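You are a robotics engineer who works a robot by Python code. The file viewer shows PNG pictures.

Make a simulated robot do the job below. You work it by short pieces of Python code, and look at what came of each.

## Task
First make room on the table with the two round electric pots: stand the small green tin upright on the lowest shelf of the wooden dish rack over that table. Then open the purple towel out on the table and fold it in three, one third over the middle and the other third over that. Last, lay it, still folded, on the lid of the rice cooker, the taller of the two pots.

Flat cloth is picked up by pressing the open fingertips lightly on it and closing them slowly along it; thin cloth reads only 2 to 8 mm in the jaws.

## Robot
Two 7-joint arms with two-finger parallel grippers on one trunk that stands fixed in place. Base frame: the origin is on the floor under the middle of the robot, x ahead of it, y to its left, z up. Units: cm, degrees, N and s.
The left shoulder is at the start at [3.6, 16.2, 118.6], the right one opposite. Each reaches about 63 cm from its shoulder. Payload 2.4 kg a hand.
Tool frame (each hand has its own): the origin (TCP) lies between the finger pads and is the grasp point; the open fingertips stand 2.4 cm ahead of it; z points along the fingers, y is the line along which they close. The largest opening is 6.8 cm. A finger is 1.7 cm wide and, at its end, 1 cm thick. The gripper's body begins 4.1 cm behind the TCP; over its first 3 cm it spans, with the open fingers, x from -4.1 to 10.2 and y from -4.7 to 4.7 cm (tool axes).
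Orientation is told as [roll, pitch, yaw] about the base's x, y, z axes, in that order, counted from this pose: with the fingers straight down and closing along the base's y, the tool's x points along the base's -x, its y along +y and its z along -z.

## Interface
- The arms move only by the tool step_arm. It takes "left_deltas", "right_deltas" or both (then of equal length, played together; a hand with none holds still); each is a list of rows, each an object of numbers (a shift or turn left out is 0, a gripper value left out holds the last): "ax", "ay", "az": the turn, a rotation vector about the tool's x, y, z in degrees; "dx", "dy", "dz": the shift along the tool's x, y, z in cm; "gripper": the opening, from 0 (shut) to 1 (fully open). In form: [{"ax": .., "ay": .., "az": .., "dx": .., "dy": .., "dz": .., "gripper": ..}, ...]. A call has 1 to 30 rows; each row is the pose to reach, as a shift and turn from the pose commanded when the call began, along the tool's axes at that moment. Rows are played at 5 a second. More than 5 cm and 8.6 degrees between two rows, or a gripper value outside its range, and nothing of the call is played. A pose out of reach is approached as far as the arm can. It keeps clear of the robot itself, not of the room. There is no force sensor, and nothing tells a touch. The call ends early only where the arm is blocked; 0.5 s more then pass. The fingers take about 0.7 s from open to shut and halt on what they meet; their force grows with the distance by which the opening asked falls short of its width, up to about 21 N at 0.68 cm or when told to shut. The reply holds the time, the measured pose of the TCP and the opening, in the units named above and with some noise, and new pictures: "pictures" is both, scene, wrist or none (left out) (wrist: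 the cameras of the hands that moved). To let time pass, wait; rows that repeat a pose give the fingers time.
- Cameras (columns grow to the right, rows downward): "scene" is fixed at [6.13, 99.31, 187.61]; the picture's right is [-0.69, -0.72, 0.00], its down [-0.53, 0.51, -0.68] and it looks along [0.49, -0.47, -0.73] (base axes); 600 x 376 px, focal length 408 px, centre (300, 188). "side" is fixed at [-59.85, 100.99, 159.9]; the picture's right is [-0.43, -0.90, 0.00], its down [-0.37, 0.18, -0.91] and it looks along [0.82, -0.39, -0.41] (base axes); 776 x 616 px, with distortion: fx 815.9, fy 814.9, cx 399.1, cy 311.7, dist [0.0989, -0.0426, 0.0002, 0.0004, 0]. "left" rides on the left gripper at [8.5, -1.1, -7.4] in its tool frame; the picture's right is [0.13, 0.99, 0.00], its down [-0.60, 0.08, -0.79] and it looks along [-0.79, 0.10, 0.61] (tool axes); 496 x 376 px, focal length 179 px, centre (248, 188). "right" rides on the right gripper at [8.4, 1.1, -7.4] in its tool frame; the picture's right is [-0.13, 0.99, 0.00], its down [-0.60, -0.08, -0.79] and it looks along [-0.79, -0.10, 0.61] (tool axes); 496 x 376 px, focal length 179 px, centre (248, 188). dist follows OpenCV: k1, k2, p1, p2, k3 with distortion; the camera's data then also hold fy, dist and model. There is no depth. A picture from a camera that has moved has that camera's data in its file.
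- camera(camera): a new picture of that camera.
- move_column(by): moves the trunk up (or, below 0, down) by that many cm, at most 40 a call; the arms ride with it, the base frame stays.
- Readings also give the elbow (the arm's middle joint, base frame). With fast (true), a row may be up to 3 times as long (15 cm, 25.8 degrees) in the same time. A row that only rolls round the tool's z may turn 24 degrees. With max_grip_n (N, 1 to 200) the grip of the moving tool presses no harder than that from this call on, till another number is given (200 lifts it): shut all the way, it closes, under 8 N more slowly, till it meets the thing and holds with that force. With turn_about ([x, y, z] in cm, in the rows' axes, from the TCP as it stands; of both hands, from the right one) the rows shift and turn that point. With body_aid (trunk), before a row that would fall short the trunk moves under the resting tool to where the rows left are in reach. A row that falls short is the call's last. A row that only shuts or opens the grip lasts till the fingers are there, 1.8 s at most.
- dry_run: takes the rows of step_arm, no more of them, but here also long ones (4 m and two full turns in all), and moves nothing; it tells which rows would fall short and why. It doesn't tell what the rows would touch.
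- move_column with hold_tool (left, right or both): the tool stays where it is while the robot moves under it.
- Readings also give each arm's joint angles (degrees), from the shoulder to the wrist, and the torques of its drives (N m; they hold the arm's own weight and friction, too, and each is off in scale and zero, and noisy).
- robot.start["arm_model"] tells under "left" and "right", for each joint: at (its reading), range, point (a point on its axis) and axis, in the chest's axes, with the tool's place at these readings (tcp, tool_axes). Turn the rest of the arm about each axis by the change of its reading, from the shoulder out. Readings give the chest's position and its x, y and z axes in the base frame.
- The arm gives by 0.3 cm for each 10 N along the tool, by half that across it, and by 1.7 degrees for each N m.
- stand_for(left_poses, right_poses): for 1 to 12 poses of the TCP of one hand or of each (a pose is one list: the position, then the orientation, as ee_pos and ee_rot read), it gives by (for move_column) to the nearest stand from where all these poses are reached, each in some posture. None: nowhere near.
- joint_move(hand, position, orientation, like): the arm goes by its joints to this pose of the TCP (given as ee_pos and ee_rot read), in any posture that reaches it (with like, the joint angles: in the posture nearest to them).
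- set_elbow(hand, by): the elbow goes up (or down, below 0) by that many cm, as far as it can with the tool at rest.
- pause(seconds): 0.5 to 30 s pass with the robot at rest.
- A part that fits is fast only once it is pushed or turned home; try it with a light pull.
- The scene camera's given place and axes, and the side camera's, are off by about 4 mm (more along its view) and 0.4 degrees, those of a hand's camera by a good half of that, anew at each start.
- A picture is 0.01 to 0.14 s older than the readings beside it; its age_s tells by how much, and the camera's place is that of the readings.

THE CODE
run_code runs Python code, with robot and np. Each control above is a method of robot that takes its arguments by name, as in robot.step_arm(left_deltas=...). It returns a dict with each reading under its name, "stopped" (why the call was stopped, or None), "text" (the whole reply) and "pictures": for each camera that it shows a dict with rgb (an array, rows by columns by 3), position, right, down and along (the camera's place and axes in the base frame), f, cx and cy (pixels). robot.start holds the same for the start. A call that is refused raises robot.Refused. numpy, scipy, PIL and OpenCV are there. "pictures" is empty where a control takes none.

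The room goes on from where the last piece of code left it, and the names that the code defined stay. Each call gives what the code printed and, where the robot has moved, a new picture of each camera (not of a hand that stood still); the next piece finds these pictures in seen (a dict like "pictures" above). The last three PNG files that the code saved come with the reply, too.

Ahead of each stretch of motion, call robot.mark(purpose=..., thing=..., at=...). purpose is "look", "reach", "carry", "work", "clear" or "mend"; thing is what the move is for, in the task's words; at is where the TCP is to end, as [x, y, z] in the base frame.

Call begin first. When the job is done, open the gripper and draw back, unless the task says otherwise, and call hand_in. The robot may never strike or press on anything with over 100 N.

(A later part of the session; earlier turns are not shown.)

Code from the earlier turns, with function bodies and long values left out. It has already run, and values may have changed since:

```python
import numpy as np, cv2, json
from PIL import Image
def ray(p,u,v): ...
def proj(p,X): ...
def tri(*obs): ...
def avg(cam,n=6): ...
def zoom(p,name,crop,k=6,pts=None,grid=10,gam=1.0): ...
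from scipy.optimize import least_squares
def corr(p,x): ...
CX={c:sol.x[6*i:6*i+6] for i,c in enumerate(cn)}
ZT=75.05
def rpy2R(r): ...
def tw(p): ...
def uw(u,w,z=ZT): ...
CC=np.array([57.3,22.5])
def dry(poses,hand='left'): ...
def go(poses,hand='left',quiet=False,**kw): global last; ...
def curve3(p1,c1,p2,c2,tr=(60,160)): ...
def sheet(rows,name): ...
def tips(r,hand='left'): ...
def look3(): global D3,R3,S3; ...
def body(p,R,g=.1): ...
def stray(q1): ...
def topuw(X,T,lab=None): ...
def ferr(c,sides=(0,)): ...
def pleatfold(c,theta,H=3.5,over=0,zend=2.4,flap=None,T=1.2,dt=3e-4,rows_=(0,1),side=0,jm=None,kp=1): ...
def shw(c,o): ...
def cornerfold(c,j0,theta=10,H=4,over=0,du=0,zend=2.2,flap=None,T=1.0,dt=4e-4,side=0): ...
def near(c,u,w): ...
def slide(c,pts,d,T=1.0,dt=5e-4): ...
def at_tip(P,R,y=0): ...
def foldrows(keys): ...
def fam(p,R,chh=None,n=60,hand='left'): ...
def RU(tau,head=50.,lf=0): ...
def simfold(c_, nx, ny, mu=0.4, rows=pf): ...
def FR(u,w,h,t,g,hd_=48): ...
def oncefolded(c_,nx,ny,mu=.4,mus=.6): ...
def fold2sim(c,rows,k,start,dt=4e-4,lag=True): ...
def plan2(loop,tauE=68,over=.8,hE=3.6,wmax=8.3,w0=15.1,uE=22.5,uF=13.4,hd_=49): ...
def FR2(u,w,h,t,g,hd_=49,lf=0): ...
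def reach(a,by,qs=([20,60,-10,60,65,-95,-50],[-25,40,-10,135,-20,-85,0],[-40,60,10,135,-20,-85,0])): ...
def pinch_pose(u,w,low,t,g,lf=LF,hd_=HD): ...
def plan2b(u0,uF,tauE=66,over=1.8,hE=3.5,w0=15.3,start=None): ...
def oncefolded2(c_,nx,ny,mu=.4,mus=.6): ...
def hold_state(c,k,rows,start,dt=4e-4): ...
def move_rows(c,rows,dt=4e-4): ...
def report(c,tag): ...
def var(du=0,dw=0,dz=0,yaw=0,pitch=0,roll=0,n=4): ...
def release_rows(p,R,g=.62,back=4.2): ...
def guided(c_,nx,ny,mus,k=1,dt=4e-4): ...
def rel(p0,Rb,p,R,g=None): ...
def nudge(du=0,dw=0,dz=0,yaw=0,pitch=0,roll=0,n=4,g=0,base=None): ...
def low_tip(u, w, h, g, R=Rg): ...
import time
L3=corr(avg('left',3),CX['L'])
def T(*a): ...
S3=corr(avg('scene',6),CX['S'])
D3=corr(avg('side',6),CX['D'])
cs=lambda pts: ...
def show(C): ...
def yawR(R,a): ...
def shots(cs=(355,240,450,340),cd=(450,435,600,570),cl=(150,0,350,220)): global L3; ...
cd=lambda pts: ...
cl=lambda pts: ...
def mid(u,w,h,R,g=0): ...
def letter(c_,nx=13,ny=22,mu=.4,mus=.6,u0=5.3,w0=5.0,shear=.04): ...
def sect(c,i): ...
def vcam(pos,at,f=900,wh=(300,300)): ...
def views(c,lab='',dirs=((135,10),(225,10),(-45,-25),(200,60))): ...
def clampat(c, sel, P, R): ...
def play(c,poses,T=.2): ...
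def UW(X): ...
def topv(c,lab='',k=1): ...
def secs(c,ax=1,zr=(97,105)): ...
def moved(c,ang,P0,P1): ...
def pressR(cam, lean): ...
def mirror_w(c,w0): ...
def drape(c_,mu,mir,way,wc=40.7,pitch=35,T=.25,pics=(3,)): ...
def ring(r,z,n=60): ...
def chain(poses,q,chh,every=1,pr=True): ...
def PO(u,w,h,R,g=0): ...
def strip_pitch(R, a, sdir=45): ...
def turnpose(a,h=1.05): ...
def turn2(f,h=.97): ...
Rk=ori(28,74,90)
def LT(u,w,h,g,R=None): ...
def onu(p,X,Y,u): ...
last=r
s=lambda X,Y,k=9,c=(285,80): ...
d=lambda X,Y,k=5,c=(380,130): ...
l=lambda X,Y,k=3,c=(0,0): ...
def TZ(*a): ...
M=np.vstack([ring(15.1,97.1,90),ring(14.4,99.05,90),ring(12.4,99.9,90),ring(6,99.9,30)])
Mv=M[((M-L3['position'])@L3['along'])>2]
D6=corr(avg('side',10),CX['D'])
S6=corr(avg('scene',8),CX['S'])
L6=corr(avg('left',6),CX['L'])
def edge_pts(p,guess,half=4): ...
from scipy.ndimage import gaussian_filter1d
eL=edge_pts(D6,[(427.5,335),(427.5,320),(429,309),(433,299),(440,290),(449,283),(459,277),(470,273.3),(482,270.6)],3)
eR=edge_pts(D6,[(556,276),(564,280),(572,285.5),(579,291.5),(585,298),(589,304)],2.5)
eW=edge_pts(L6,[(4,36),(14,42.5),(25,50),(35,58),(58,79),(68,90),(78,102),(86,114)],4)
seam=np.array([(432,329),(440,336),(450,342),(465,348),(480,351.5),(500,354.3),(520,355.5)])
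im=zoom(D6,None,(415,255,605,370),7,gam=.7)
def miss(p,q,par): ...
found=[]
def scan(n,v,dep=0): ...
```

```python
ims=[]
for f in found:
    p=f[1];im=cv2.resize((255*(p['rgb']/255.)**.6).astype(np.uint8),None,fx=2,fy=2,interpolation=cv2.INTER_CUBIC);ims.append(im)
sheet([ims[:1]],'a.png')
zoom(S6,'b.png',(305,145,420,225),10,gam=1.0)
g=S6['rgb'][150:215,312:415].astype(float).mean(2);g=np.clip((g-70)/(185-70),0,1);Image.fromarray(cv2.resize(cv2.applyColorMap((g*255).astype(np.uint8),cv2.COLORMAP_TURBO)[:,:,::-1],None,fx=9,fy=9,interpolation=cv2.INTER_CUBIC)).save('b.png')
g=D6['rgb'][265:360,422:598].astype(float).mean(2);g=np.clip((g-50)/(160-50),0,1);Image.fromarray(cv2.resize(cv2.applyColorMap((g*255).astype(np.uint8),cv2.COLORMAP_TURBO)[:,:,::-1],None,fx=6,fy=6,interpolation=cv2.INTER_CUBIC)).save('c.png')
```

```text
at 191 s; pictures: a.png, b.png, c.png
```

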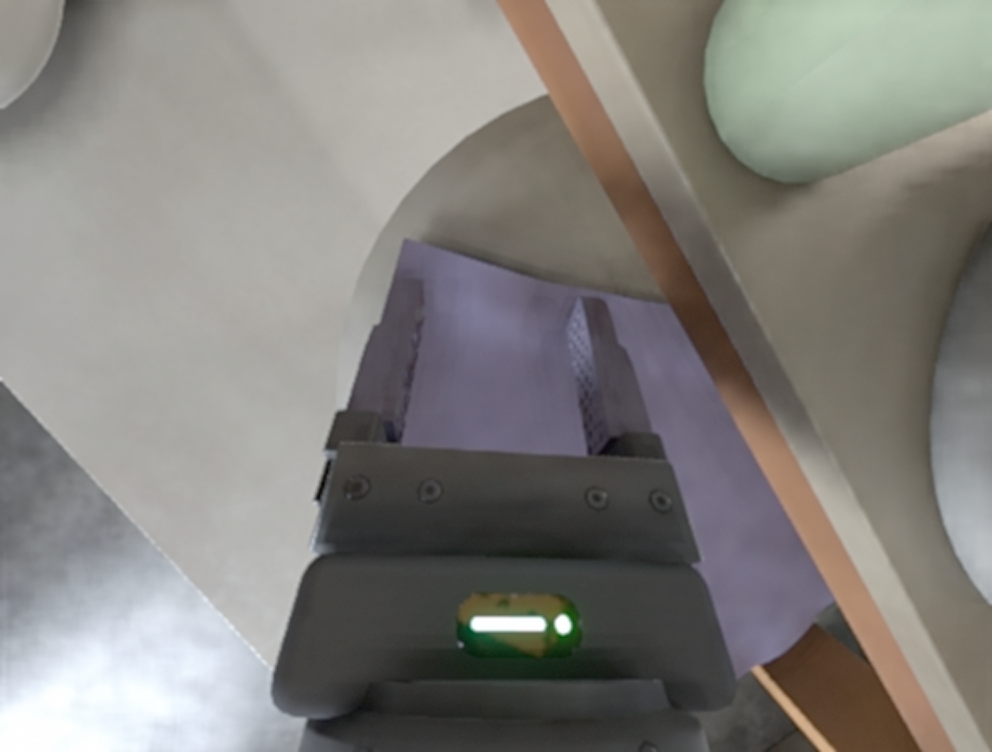

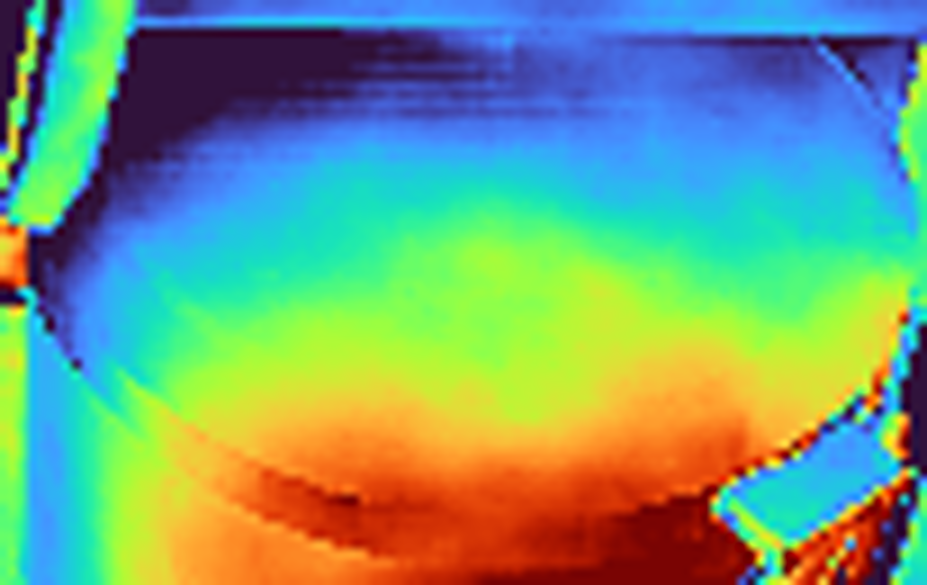

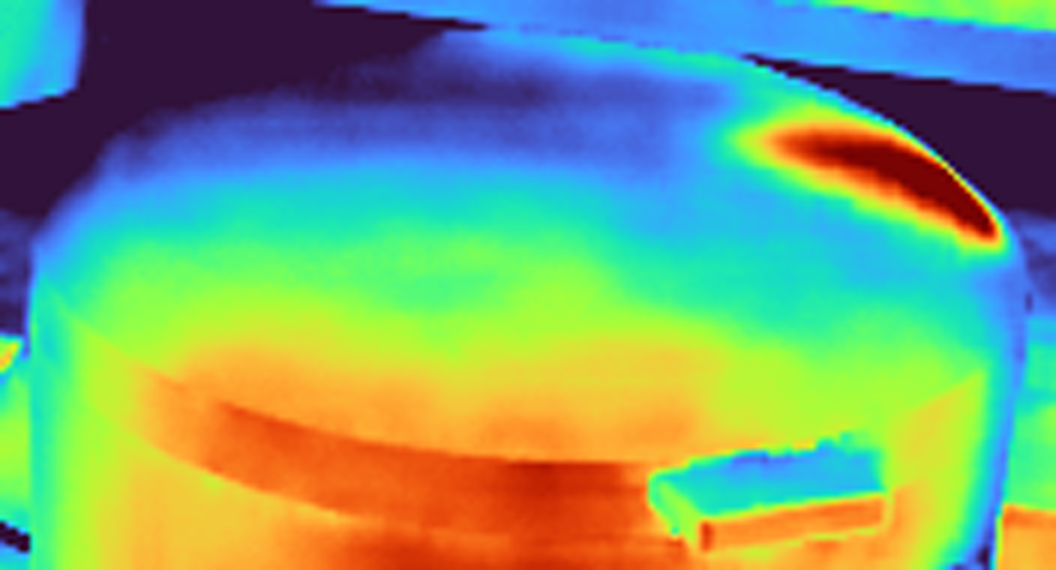

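```python
def PZ(u,w,z,pt=5,g=0,yaw=0): return PO(u,w,z-ZT,yawR(strip_pitch(Rk,pt),yaw),g)
E1=[PZ(29.7,41.7,120.8),PZ(29.6,41.9,119.3),PZ(28.8,42,118.7),PZ(27.2,42,118.5),PZ(25.3,42,118.1),PZ(23.4,42,117.5),PZ(21.8,42,116.8),PZ(21,42,116.3)]
print(dry(E1,'left'))
r=go(E1,'left')
time.sleep(.6)
def shots2():
    global L3
    look3();L3=corr(avg('left',3),CX['L'])
    zoom(S3,'a.png',(295,100,430,220),8,gam=.8);zoom(D3,'b.png',(400,170,610,360),5,gam=.7);zoom(L3,'c.png',(0,0,330,260),3,gam=.7)
shots2();print('tips',UW(tips(last)).mean(0)+[0,0,ZT])
```

```text
every row is in reach
t 193.9 pos [54.43, 26.9, 117.55] err [-0.23 -0.16  0.4 ] 0.1 w 0.92 q [52.3, 28.0, -27.7, 84.5, -6.0, -70.5, -41.3] tau [7.88, 1.74, 2.9, 3.81, -0.63, 0.77, -0.01] elbow [21.09, 26.37, 114.7] chest [1.37, 0.06, 126.63] stopped None
tips [ 20.72  41.96 116.7 ]
at 194 s; pictures: scene, left, side, a.png, b.png, c.png
```

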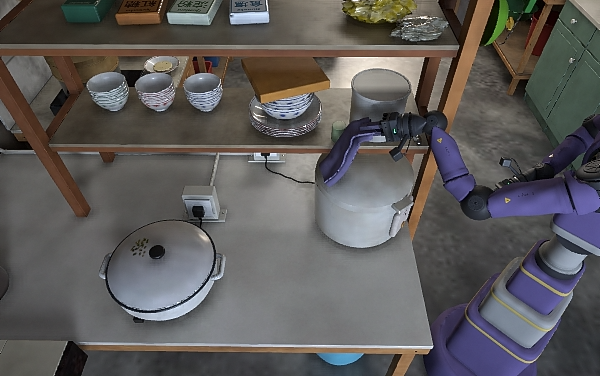

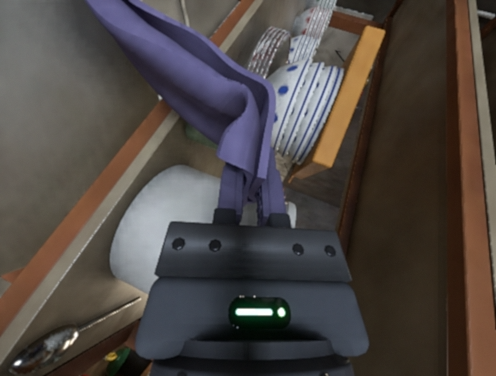

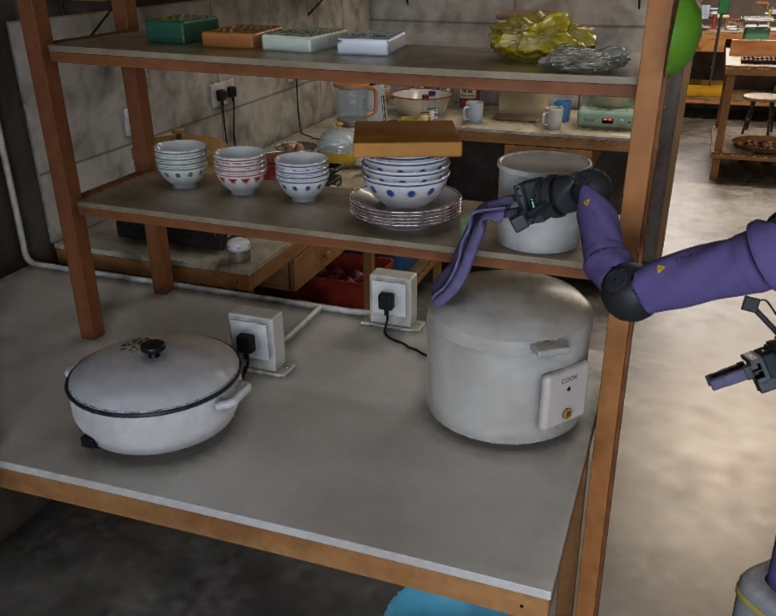

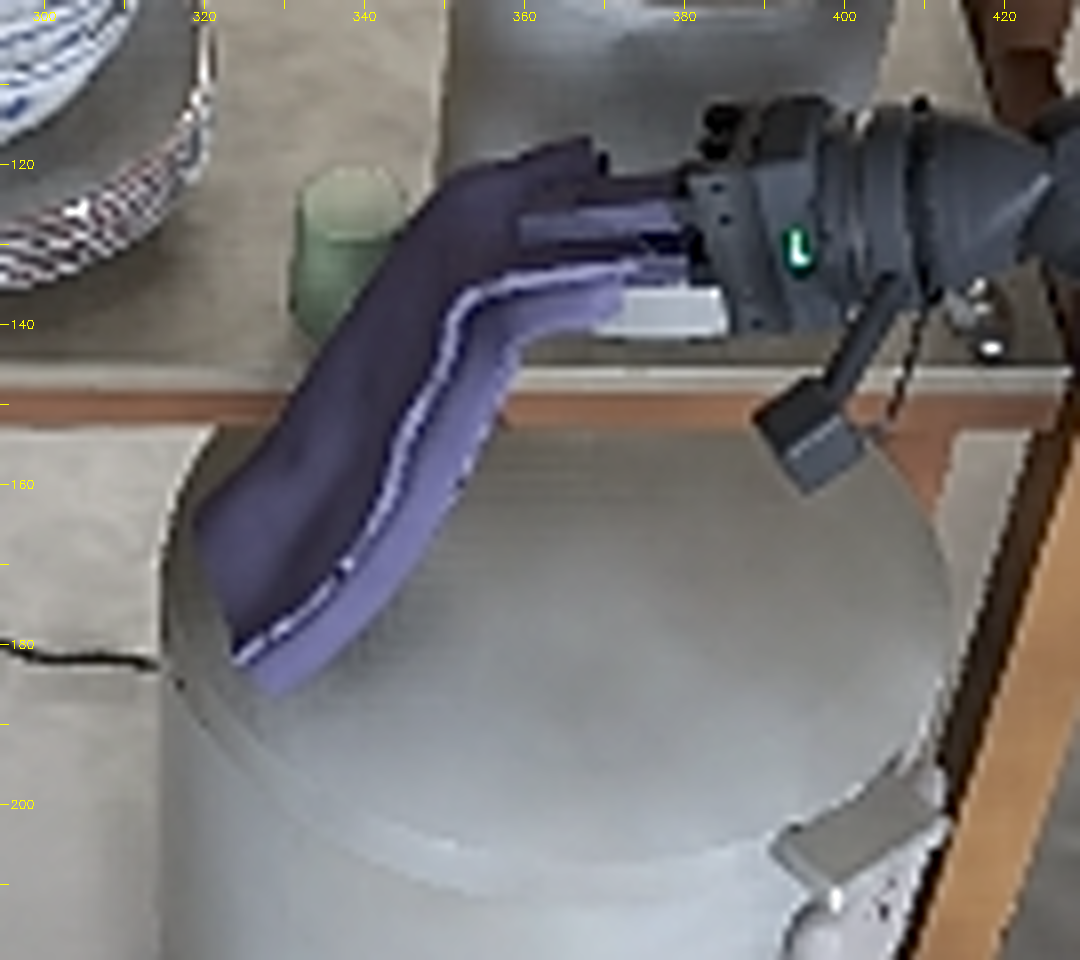

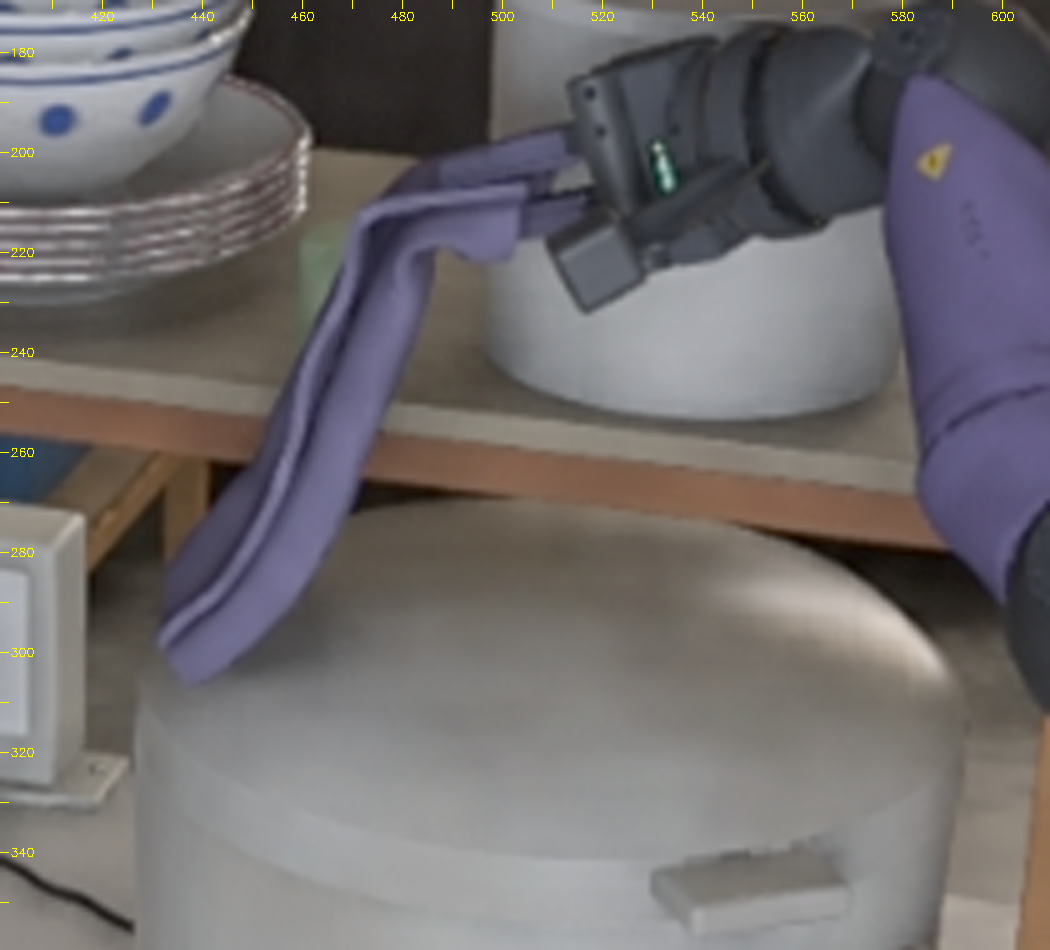

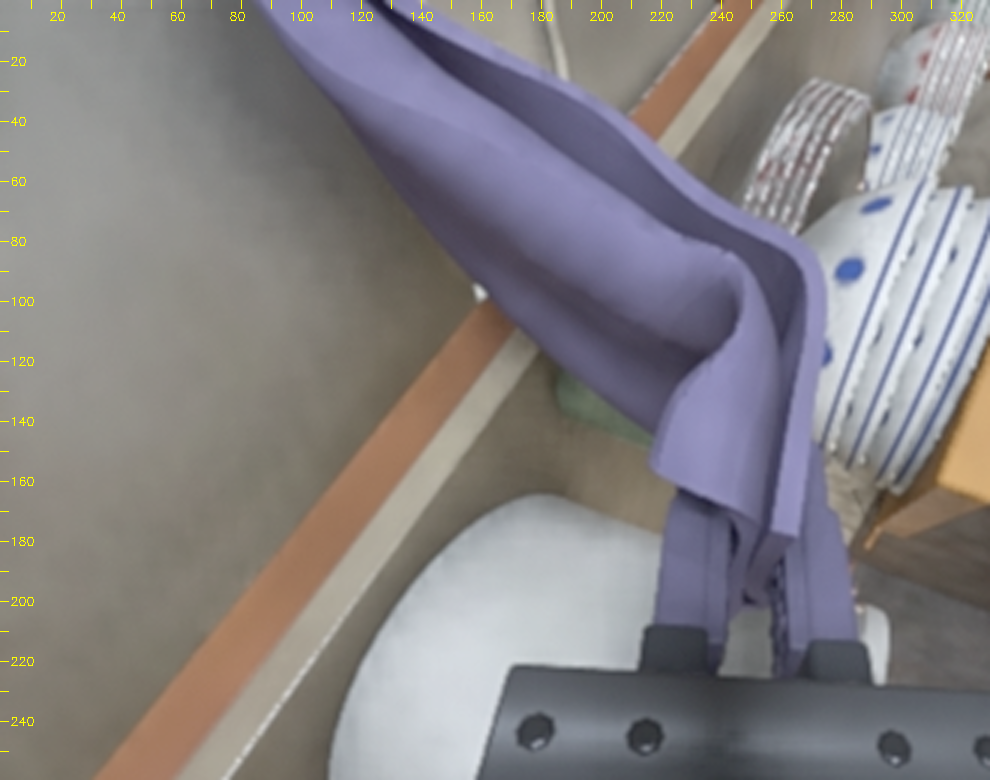

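```python
s=lambda X,Y,k=8,c=(295,100):(S3,c[0]+X/k,c[1]+Y/k)
d=lambda X,Y,k=5,c=(400,170):(D3,c[0]+X/k,c[1]+Y/k)
print('A',TZ(s(236,660),d(162,642)))
print('fold1 end',TZ(s(275,695),d(195,684)))
print('fold2 end',TZ(s(195,528),d(163,600)))
hs=[(295+x/8,100+y/8) for x,y in [(236,660),(300,615),(348,565),(385,505),(410,430),(445,360),(460,305),(520,277),(635,265)]]
hd__=[(400+x/5,170+y/5) for x,y in [(162,642),(220,590),(262,530),(295,450),(315,370),(345,295),(358,220),(420,200),(525,188)]]
for c_ in curve3(D3,hd__,S3,hs,(100,170)): print(np.round(tw(c_[:3]),1),round(c_[2],1),round(c_[3],2))
```

```text
A (array([ 30.07,  37.86, 100.32]), array([0.08, 0.08]))
fold1 end (array([28.6 , 37.21, 99.14]), array([0.08, 0.08]))
fold2 end (array([31.88, 45.56, 98.96]), array([0.54, 0.54]))
[30.  37.9] 100.4 0.04
[27.9 37.9] 102.7 0.04
[26.4 37.8] 105.3 0.1
[25.2 37.8] 108.5 0.07
[24.7 38. ] 111.5 0.0
[23.8 38.3] 114.2 0.08
[23.4 38.2] 116.9 0.07
[21.5 39. ] 117.6 0.1
[17.8 38.5] 118.6 0.09
at 194 s; pictures: none, as the robot has not moved
```

```python
E2=[PZ(20.3,41.9,115.6),PZ(19.0,41.7,114.2),PZ(17.4,41.5,112.3),PZ(15.8,41.4,110.2),PZ(14.3,41.35,108.2),PZ(13.2,41.35,106.7),PZ(12.8,41.35,106.1)]
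for a in E2[-1:]+[PZ(9.2,41.4,101.7)]:
    f,b,c_=body(*a[:2],.14);print(UW(b).max(0).round(1),UW(b)[-4:].round(1).tolist(),(UW(b).min(0)+[0,0,ZT]).round(1))
print(dry(E2,'left'))
r=go(E2,'left')
time.sleep(.6)
shots2();print('tips',UW(tips(last)).mean(0)+[0,0,ZT])
zoom(S3,'a.png',(295,110,460,220),7,gam=.8);zoom(D3,'b.png',(410,200,660,370),5,gam=.7)
```

```text
[ 9.4 42.8 38.9] [[2.4, 42.4, 32.2], [-0.3, 41.6, 33.2], [4.1, 42.8, 36.8], [1.4, 42.0, 37.9]] [ -0.3  35.9 103.9]
[ 5.8 42.9 34.5] [[-1.2, 42.5, 27.8], [-3.9, 41.6, 28.8], [0.5, 42.9, 32.4], [-2.2, 42.0, 33.5]] [-3.9 36.  99.5]
every row is in reach
t 195.7 pos [48.32, 21.53, 107.55] err [-0.08 -0.2   0.6 ] 0.1 w 0.91 q [31.0, 25.9, -32.7, 98.6, -22.5, -72.6, -26.4] tau [6.06, 1.49, 2.94, 3.92, -0.61, 0.44, -0.08] elbow [15.64, 25.54, 108.27] chest [1.37, 0.03, 126.69] stopped None
tips [ 12.61  41.44 106.7 ]
at 196 s; pictures: scene, left, side, c.png, a.png, b.png
```

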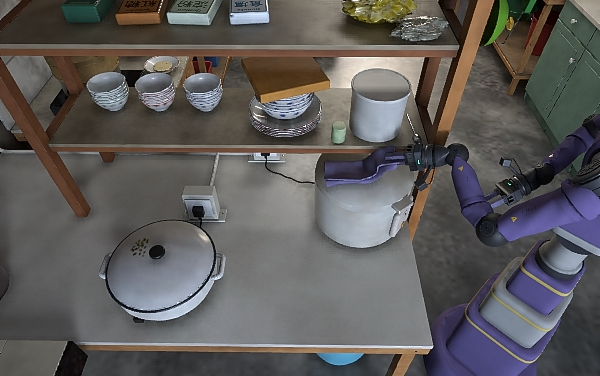

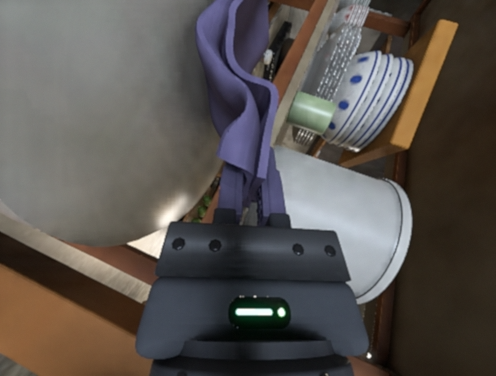

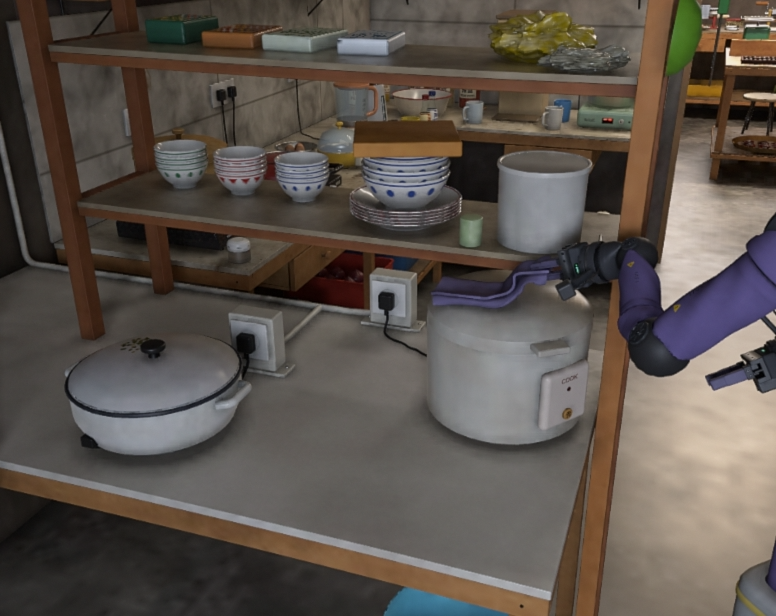

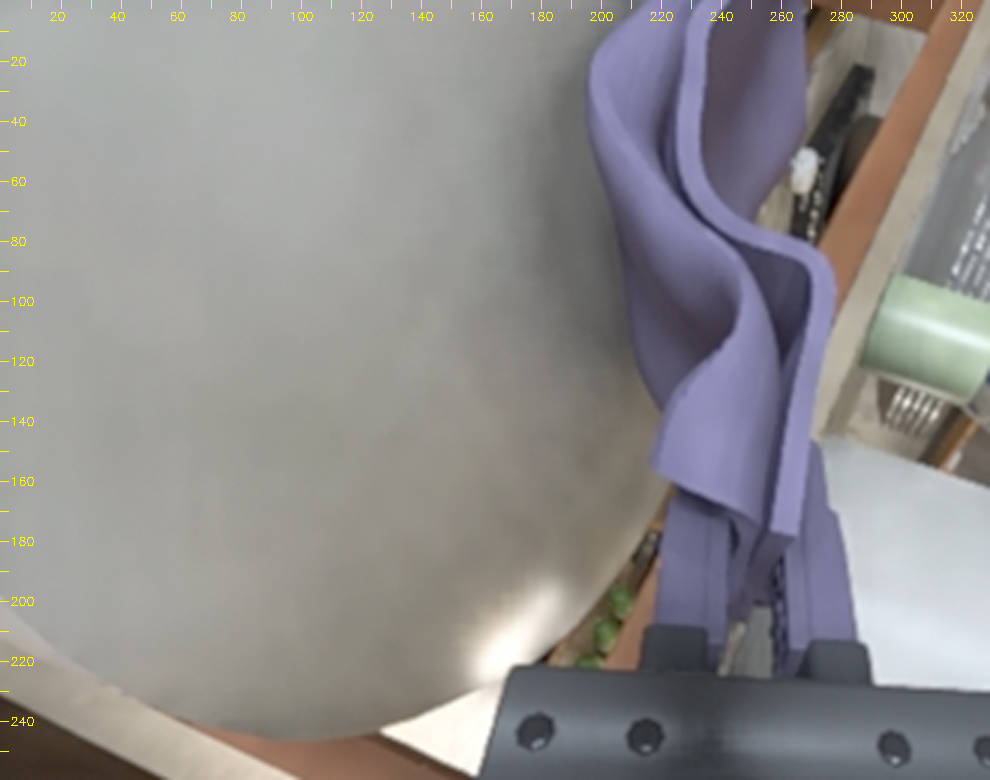

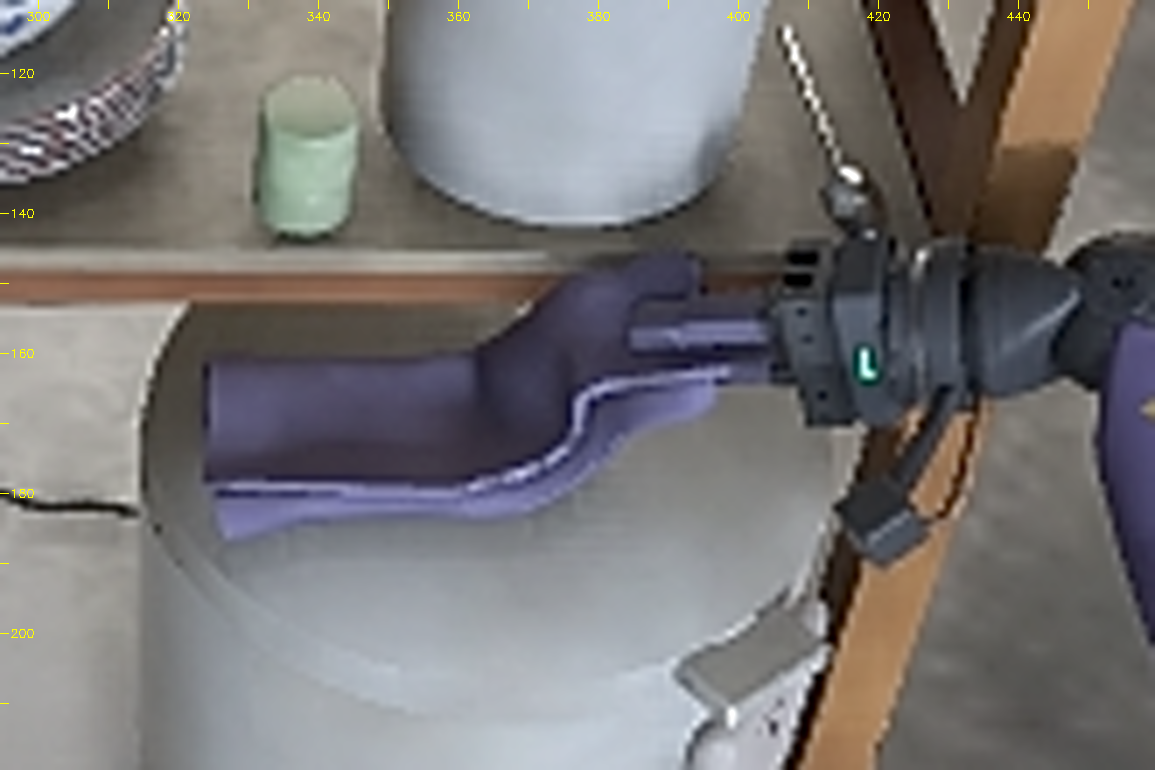

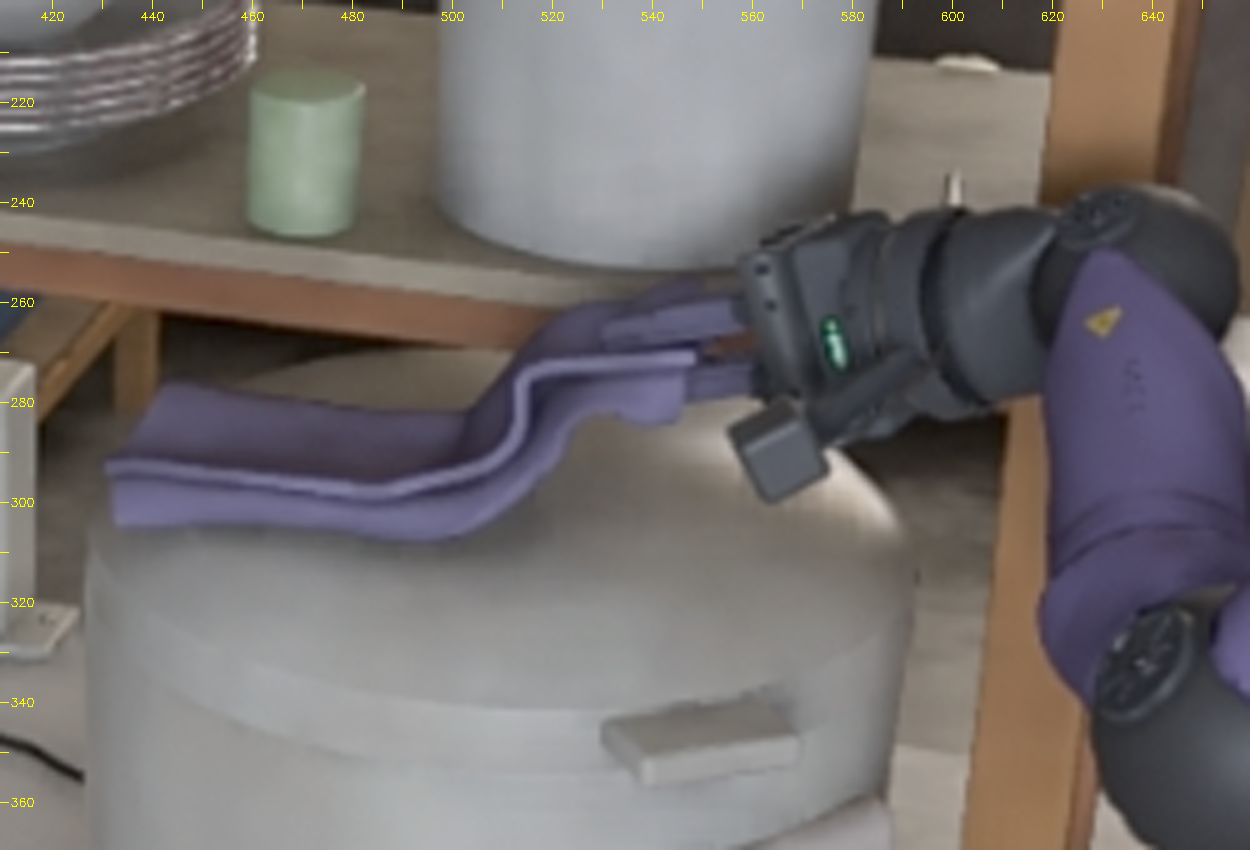

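```python
s=lambda X,Y,k=7,c=(295,110):(S3,c[0]+X/k,c[1]+Y/k)
d=lambda X,Y,k=5,c=(410,200):(D3,c[0]+X/k,c[1]+Y/k)
print('A',TZ(s(213,487),d(108,467)))
print('fold1 end',TZ(s(225,540),d(117,525)))
print('fold2 end',TZ(s(210,365),d(165,385)))
print('B',TZ(s(730,372),d(695,357),(L3,790/3,535/3)))
print('fold2 held',TZ(s(695,258),d(700,283)))
hd__=[(410+x/5,200+y/5) for x,y in [(300,527),(370,535),(420,541),(460,535),(500,515)]]
hl=[(x/3,y/3) for x,y in [(635,2),(600,40),(587,85),(592,140),(608,200),(622,270)]]
for c_ in curve3(L3,hl,D3,hd__,(4,25)): print('fold1 bottom',np.round(tw(c_[:3]),1),round(c_[2],1),round(c_[3],2))
eW2=edge_pts(L3,[(60,239.5),(80,245),(100,247),(120,245.5),(140,239),(160,230.5),(188,213),(198,202),(208,187),(216,174),(221,164)],4)
im=zoom(L3,None,(0,100,260,376),4,gam=.7)
for q in eW2: cv2.circle(im,(int(q[0]*4),int((q[1]-100)*4)),2,(255,0,0),-1)
post=np.array([uw(u,w,z) for u in(-4.05,-.05) for w in(43.95,47.95) for z in np.arange(76,112,2.)]);post=post[((post-L3['position'])@L3['along'])>1]
for q in proj(L3,post): cv2.circle(im,(int(q[0]*4),int((q[1]-100)*4)),2,(0,255,0),-1)
Image.fromarray(im).save('c.png')
for nfix in (2,3,4):
    f=lambda x:np.r_[[miss(D6,q,list(x)+[nfix]) for q in np.vstack([eL,eR])],[miss(L6,q,list(x)+[nfix]) for q in eW],[miss(L3,q,list(x)+[nfix]) for q in eW2],(x[0]-CC[0])*.5,(x[1]-CC[1])*.5,(x[2]-15.1)*.3]
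    s_=least_squares(f,[CC[0],CC[1],15.1,95.5,4.8]);print(nfix,s_.x.round(2),np.sqrt((s_.fun**2).mean()).round(3),s_.fun[-14:-3].round(2))
    cx,cy,R,z0,H=s_.x;print('   z(r)',[(rr,float(round(z0+H*(1-(rr/R)**nfix)**(1/nfix),1))) for rr in (0,5,8,10,12,13.5,14.5)])
```

```text
A (array([ 30.01,  37.75, 101.48]), array([0.14, 0.14]))
fold1 end (array([29.36, 36.47, 99.73]), array([0., 0.]))
fold2 end (array([ 29.96,  44.5 , 102.07]), array([0.09, 0.09]))
B (array([  9.52,  38.01, 108.3 ]), array([0.05, 0.03, 0.02]))
fold2 held (array([ 10.33,  43.93, 108.89]), array([0.15, 0.15]))
fold1 bottom [20.  37.1] 100.5 0.05
fold1 bottom [17.9 36.9] 100.8 0.02
fold1 bottom [17.  37.2] 100.9 0.27
fold1 bottom [18.9 39.6] 99.4 0.0
fold1 bottom [21.8 43.6] 97.5 0.07
fold1 bottom [16.7 41.3] 101.1 5.42
2 [57.12 22.43 15.55 95.85  6.07] 0.14 [-0.02  0.26  0.1   0.07 -0.06 -0.11  0.11  0.03 -0.03 -0.15 -0.16]
   z(r) [(0, 101.9), (5, 101.6), (8, 101.1), (10, 100.5), (12, 99.7), (13.5, 98.9), (14.5, 98.0)]
3 [57.07 22.48 15.62 94.14  6.83] 0.144 [ 0.02  0.32  0.14  0.08 -0.08 -0.17  0.06  0.02  0.03 -0.05 -0.02]
   z(r) [(0, 101.0), (5, 100.9), (8, 100.6), (10, 100.3), (12, 99.7), (13.5, 99.0), (14.5, 98.1)]
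4 [57.02 22.53 15.63 92.43  8.09] 0.153 [ 0.05  0.34  0.16  0.08 -0.1  -0.2   0.05  0.02  0.06  0.    0.05]
   z(r) [(0, 100.5), (5, 100.5), (8, 100.4), (10, 100.2), (12, 99.7), (13.5, 99.0), (14.5, 98.2)]
at 196 s; pictures: c.png
```

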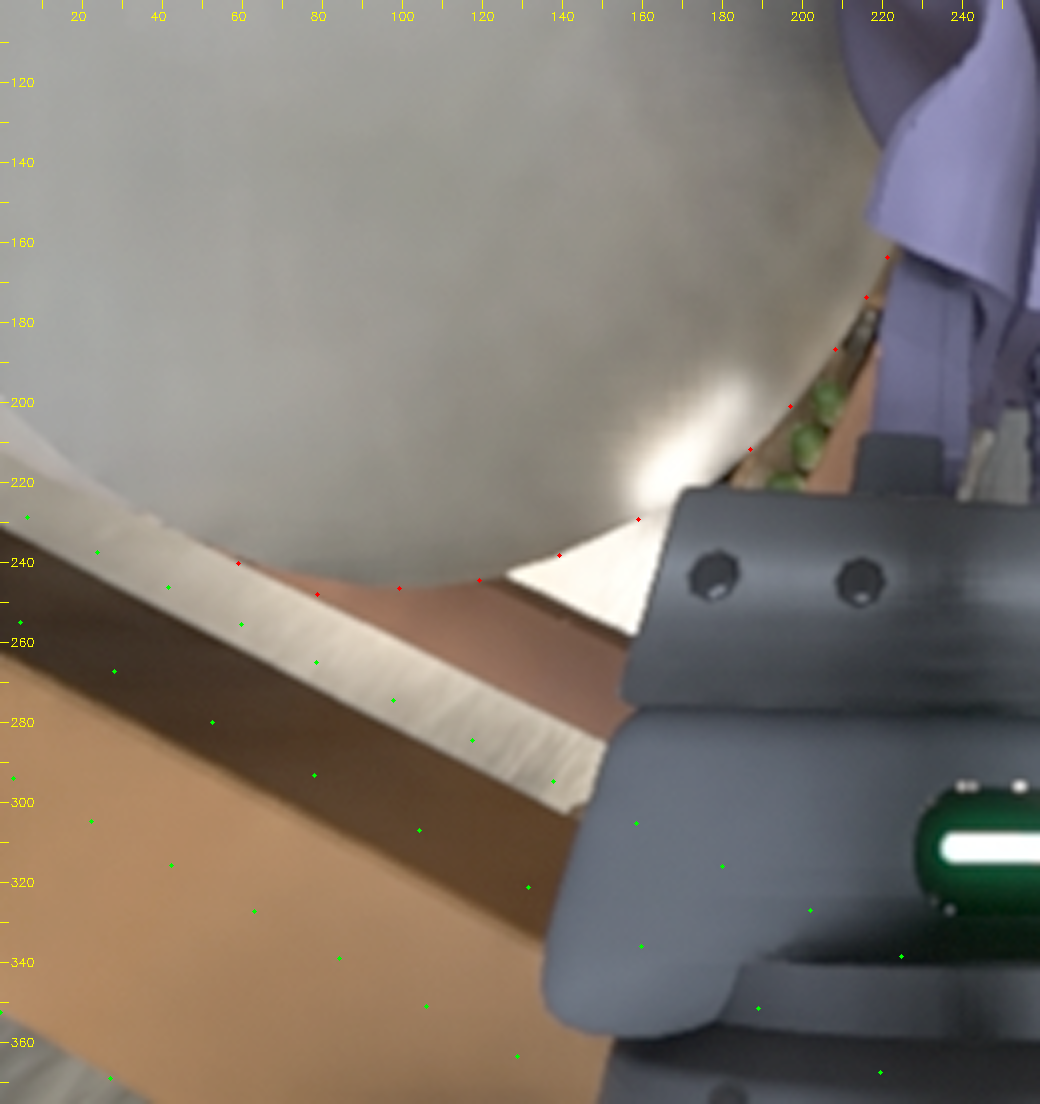

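```python
def vline(p,X,Y):
    o,dd=ray(p,X,Y);a=UW(np.array([o,o+dd]));return a[0,:2],(a[1,:2]-a[0,:2])/np.linalg.norm(a[1,:2]-a[0,:2])
def cross(*ls):
    A=np.zeros((2,2));b=np.zeros(2)
    for o,dd in ls: M=np.eye(2)-np.outer(dd,dd);A+=M;b+=M@o
    X=np.linalg.solve(A,b);return X.round(2),[round(float(abs(dd[0]*(X-o)[1]-dd[1]*(X-o)[0])),2) for o,dd in ls]
zoom(D3,'b.png',(590,330,640,420),10,gam=.7,grid=5);zoom(S3,'a.png',(400,185,440,245),14,gam=.8,grid=5)
Lin=[vline(L3,0,262),vline(L3,135,335)];Lout=[vline(L3,0,353),vline(L3,44,375)];Lback=[vline(L3,0,231),vline(L3,141,302)]
print(Lin,Lout,Lback)
for x in (604.5,): print('inner front',cross(*Lin,vline(D3,x,355)))
print('inner front',cross(*Lin,vline(D3,620.5,222)),'outer front',cross(*Lout,vline(D3,642.5,222)))
```

```text
[(array([ 5.86, 30.34]), array([-0.42,  0.91])), (array([ 5.86, 30.34]), array([-0.43,  0.91]))] [(array([ 5.86, 30.34]), array([-0.59,  0.81])), (array([ 5.86, 30.34]), array([-0.58,  0.81]))] [(array([ 5.86, 30.34]), array([-0.33,  0.94])), (array([ 5.86, 30.34]), array([-0.33,  0.94]))]
inner front (array([-0.65, 44.25]), [0.03, 0.03, 0.0])
inner front (array([-0.63, 44.21]), [0.03, 0.03, 0.0]) outer front (array([-4.1 , 44.12]), [0.06, 0.06, 0.0])
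at 196 s; pictures: b.png, a.png
```

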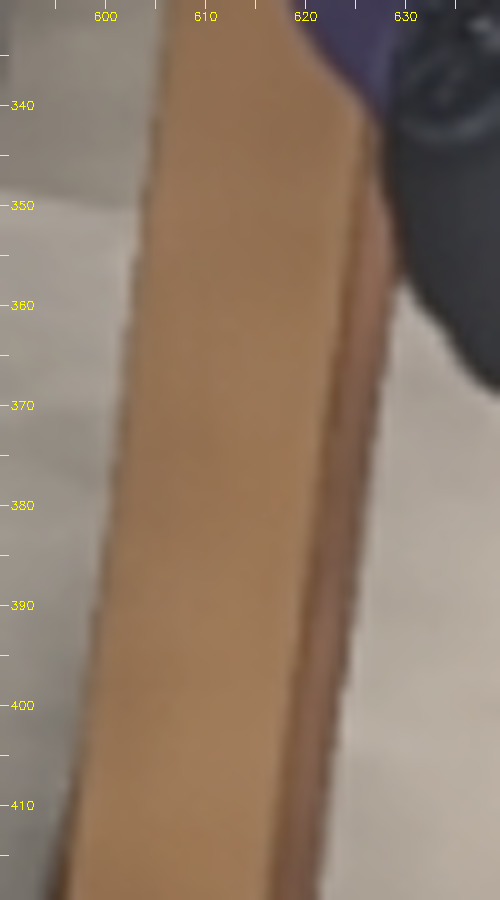

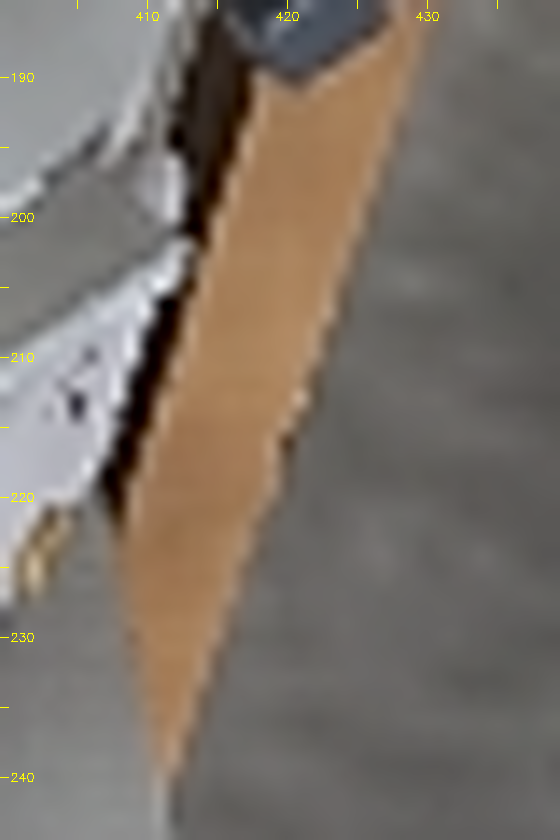

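```python
E3=[PZ(12.2,41.4,105.2,7),PZ(11.2,41.55,103.9,11,yaw=-.5),PZ(10.3,41.8,102.7,15,yaw=-1.3),PZ(9.7,41.95,101.95,17,yaw=-2),PZ(9.55,42,101.7,17.5,yaw=-2)]
def lidz(P):
    r=np.hypot(P[:,0]-57.2,P[:,1]-22.45);return np.where(r<15.55,95.85+6.07*np.sqrt(np.clip(1-(r/15.55)**2,0,1)),0)
def gaps(a,g):
    f,b,c_=body(a[0],a[1],g);e=np.array([[-4.1,y,z] for y in(-2.5,0,2.5) for z in np.arange(-7,-16,-.5)])@a[1].T+a[0];al=np.vstack([b,e]);q=UW(al)
    dp=np.hypot(np.maximum(np.maximum(q[:,0]+.65,-4.1-q[:,0]),0),np.maximum(44.15-q[:,1],0)).min()
    return dict(finger=round(float((f[:,2]-lidz(f)).min()),2),body=round(float((np.vstack([b,c_])[:,2]-lidz(np.vstack([b,c_]))).min()),1),post=round(float(dp),2),wmax=round(float(q[:,1].max()),1),camz=round(float(c_[:,2].min()),1))
for a in E3: print(gaps(a,.135))
print(dry(E3,'left'))
r=go(E3,'left')
time.sleep(.5)
shots2();print('tips',UW(tips(last)).mean(0)+[0,0,ZT],gaps((np.array(r['left_ee_pos']),rpy2R(r['left_ee_rot'])),.135))
zoom(S3,'a.png',(305,130,460,220),8,gam=.8);zoom(D3,'b.png',(415,230,660,370),5,gam=.7)
```

```text
{'finger': 2.69, 'body': 5.2, 'post': 2.34, 'wmax': 42.9, 'camz': 105.6}
{'finger': 1.64, 'body': 5.7, 'post': 2.03, 'wmax': 43.0, 'camz': 104.7}
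{'finger': 0.69, 'body': 10.2, 'post': 1.71, 'wmax': 43.1, 'camz': 103.9}
{'finger': 0.09, 'body': 9.7, 'post': 1.51, 'wmax': 43.2, 'camz': 103.3}
{'finger': -0.12, 'body': 9.5, 'post': 1.44, 'wmax': 43.2, 'camz': 103.1}
every row is in reach
t 197.1 pos [46.54, 19.01, 103.42] err [-0.16 -0.19  0.43] 0.3 w 0.91 q [27.9, 23.7, -31.5, 99.7, -13.5, -75.3, -27.7] tau [5.96, 1.72, 2.78, 4.44, -0.34, 0.45, 0.0] elbow [14.78, 24.61, 107.29] chest [1.36, 0.01, 126.69] stopped None
tips [  9.31  42.03 102.14] {'finger': 0.37, 'body': 10.1, 'post': 1.42, 'wmax': 43.2, 'camz': 103.5}
at 197 s; pictures: scene, left, side, c.png, a.png, b.png
```

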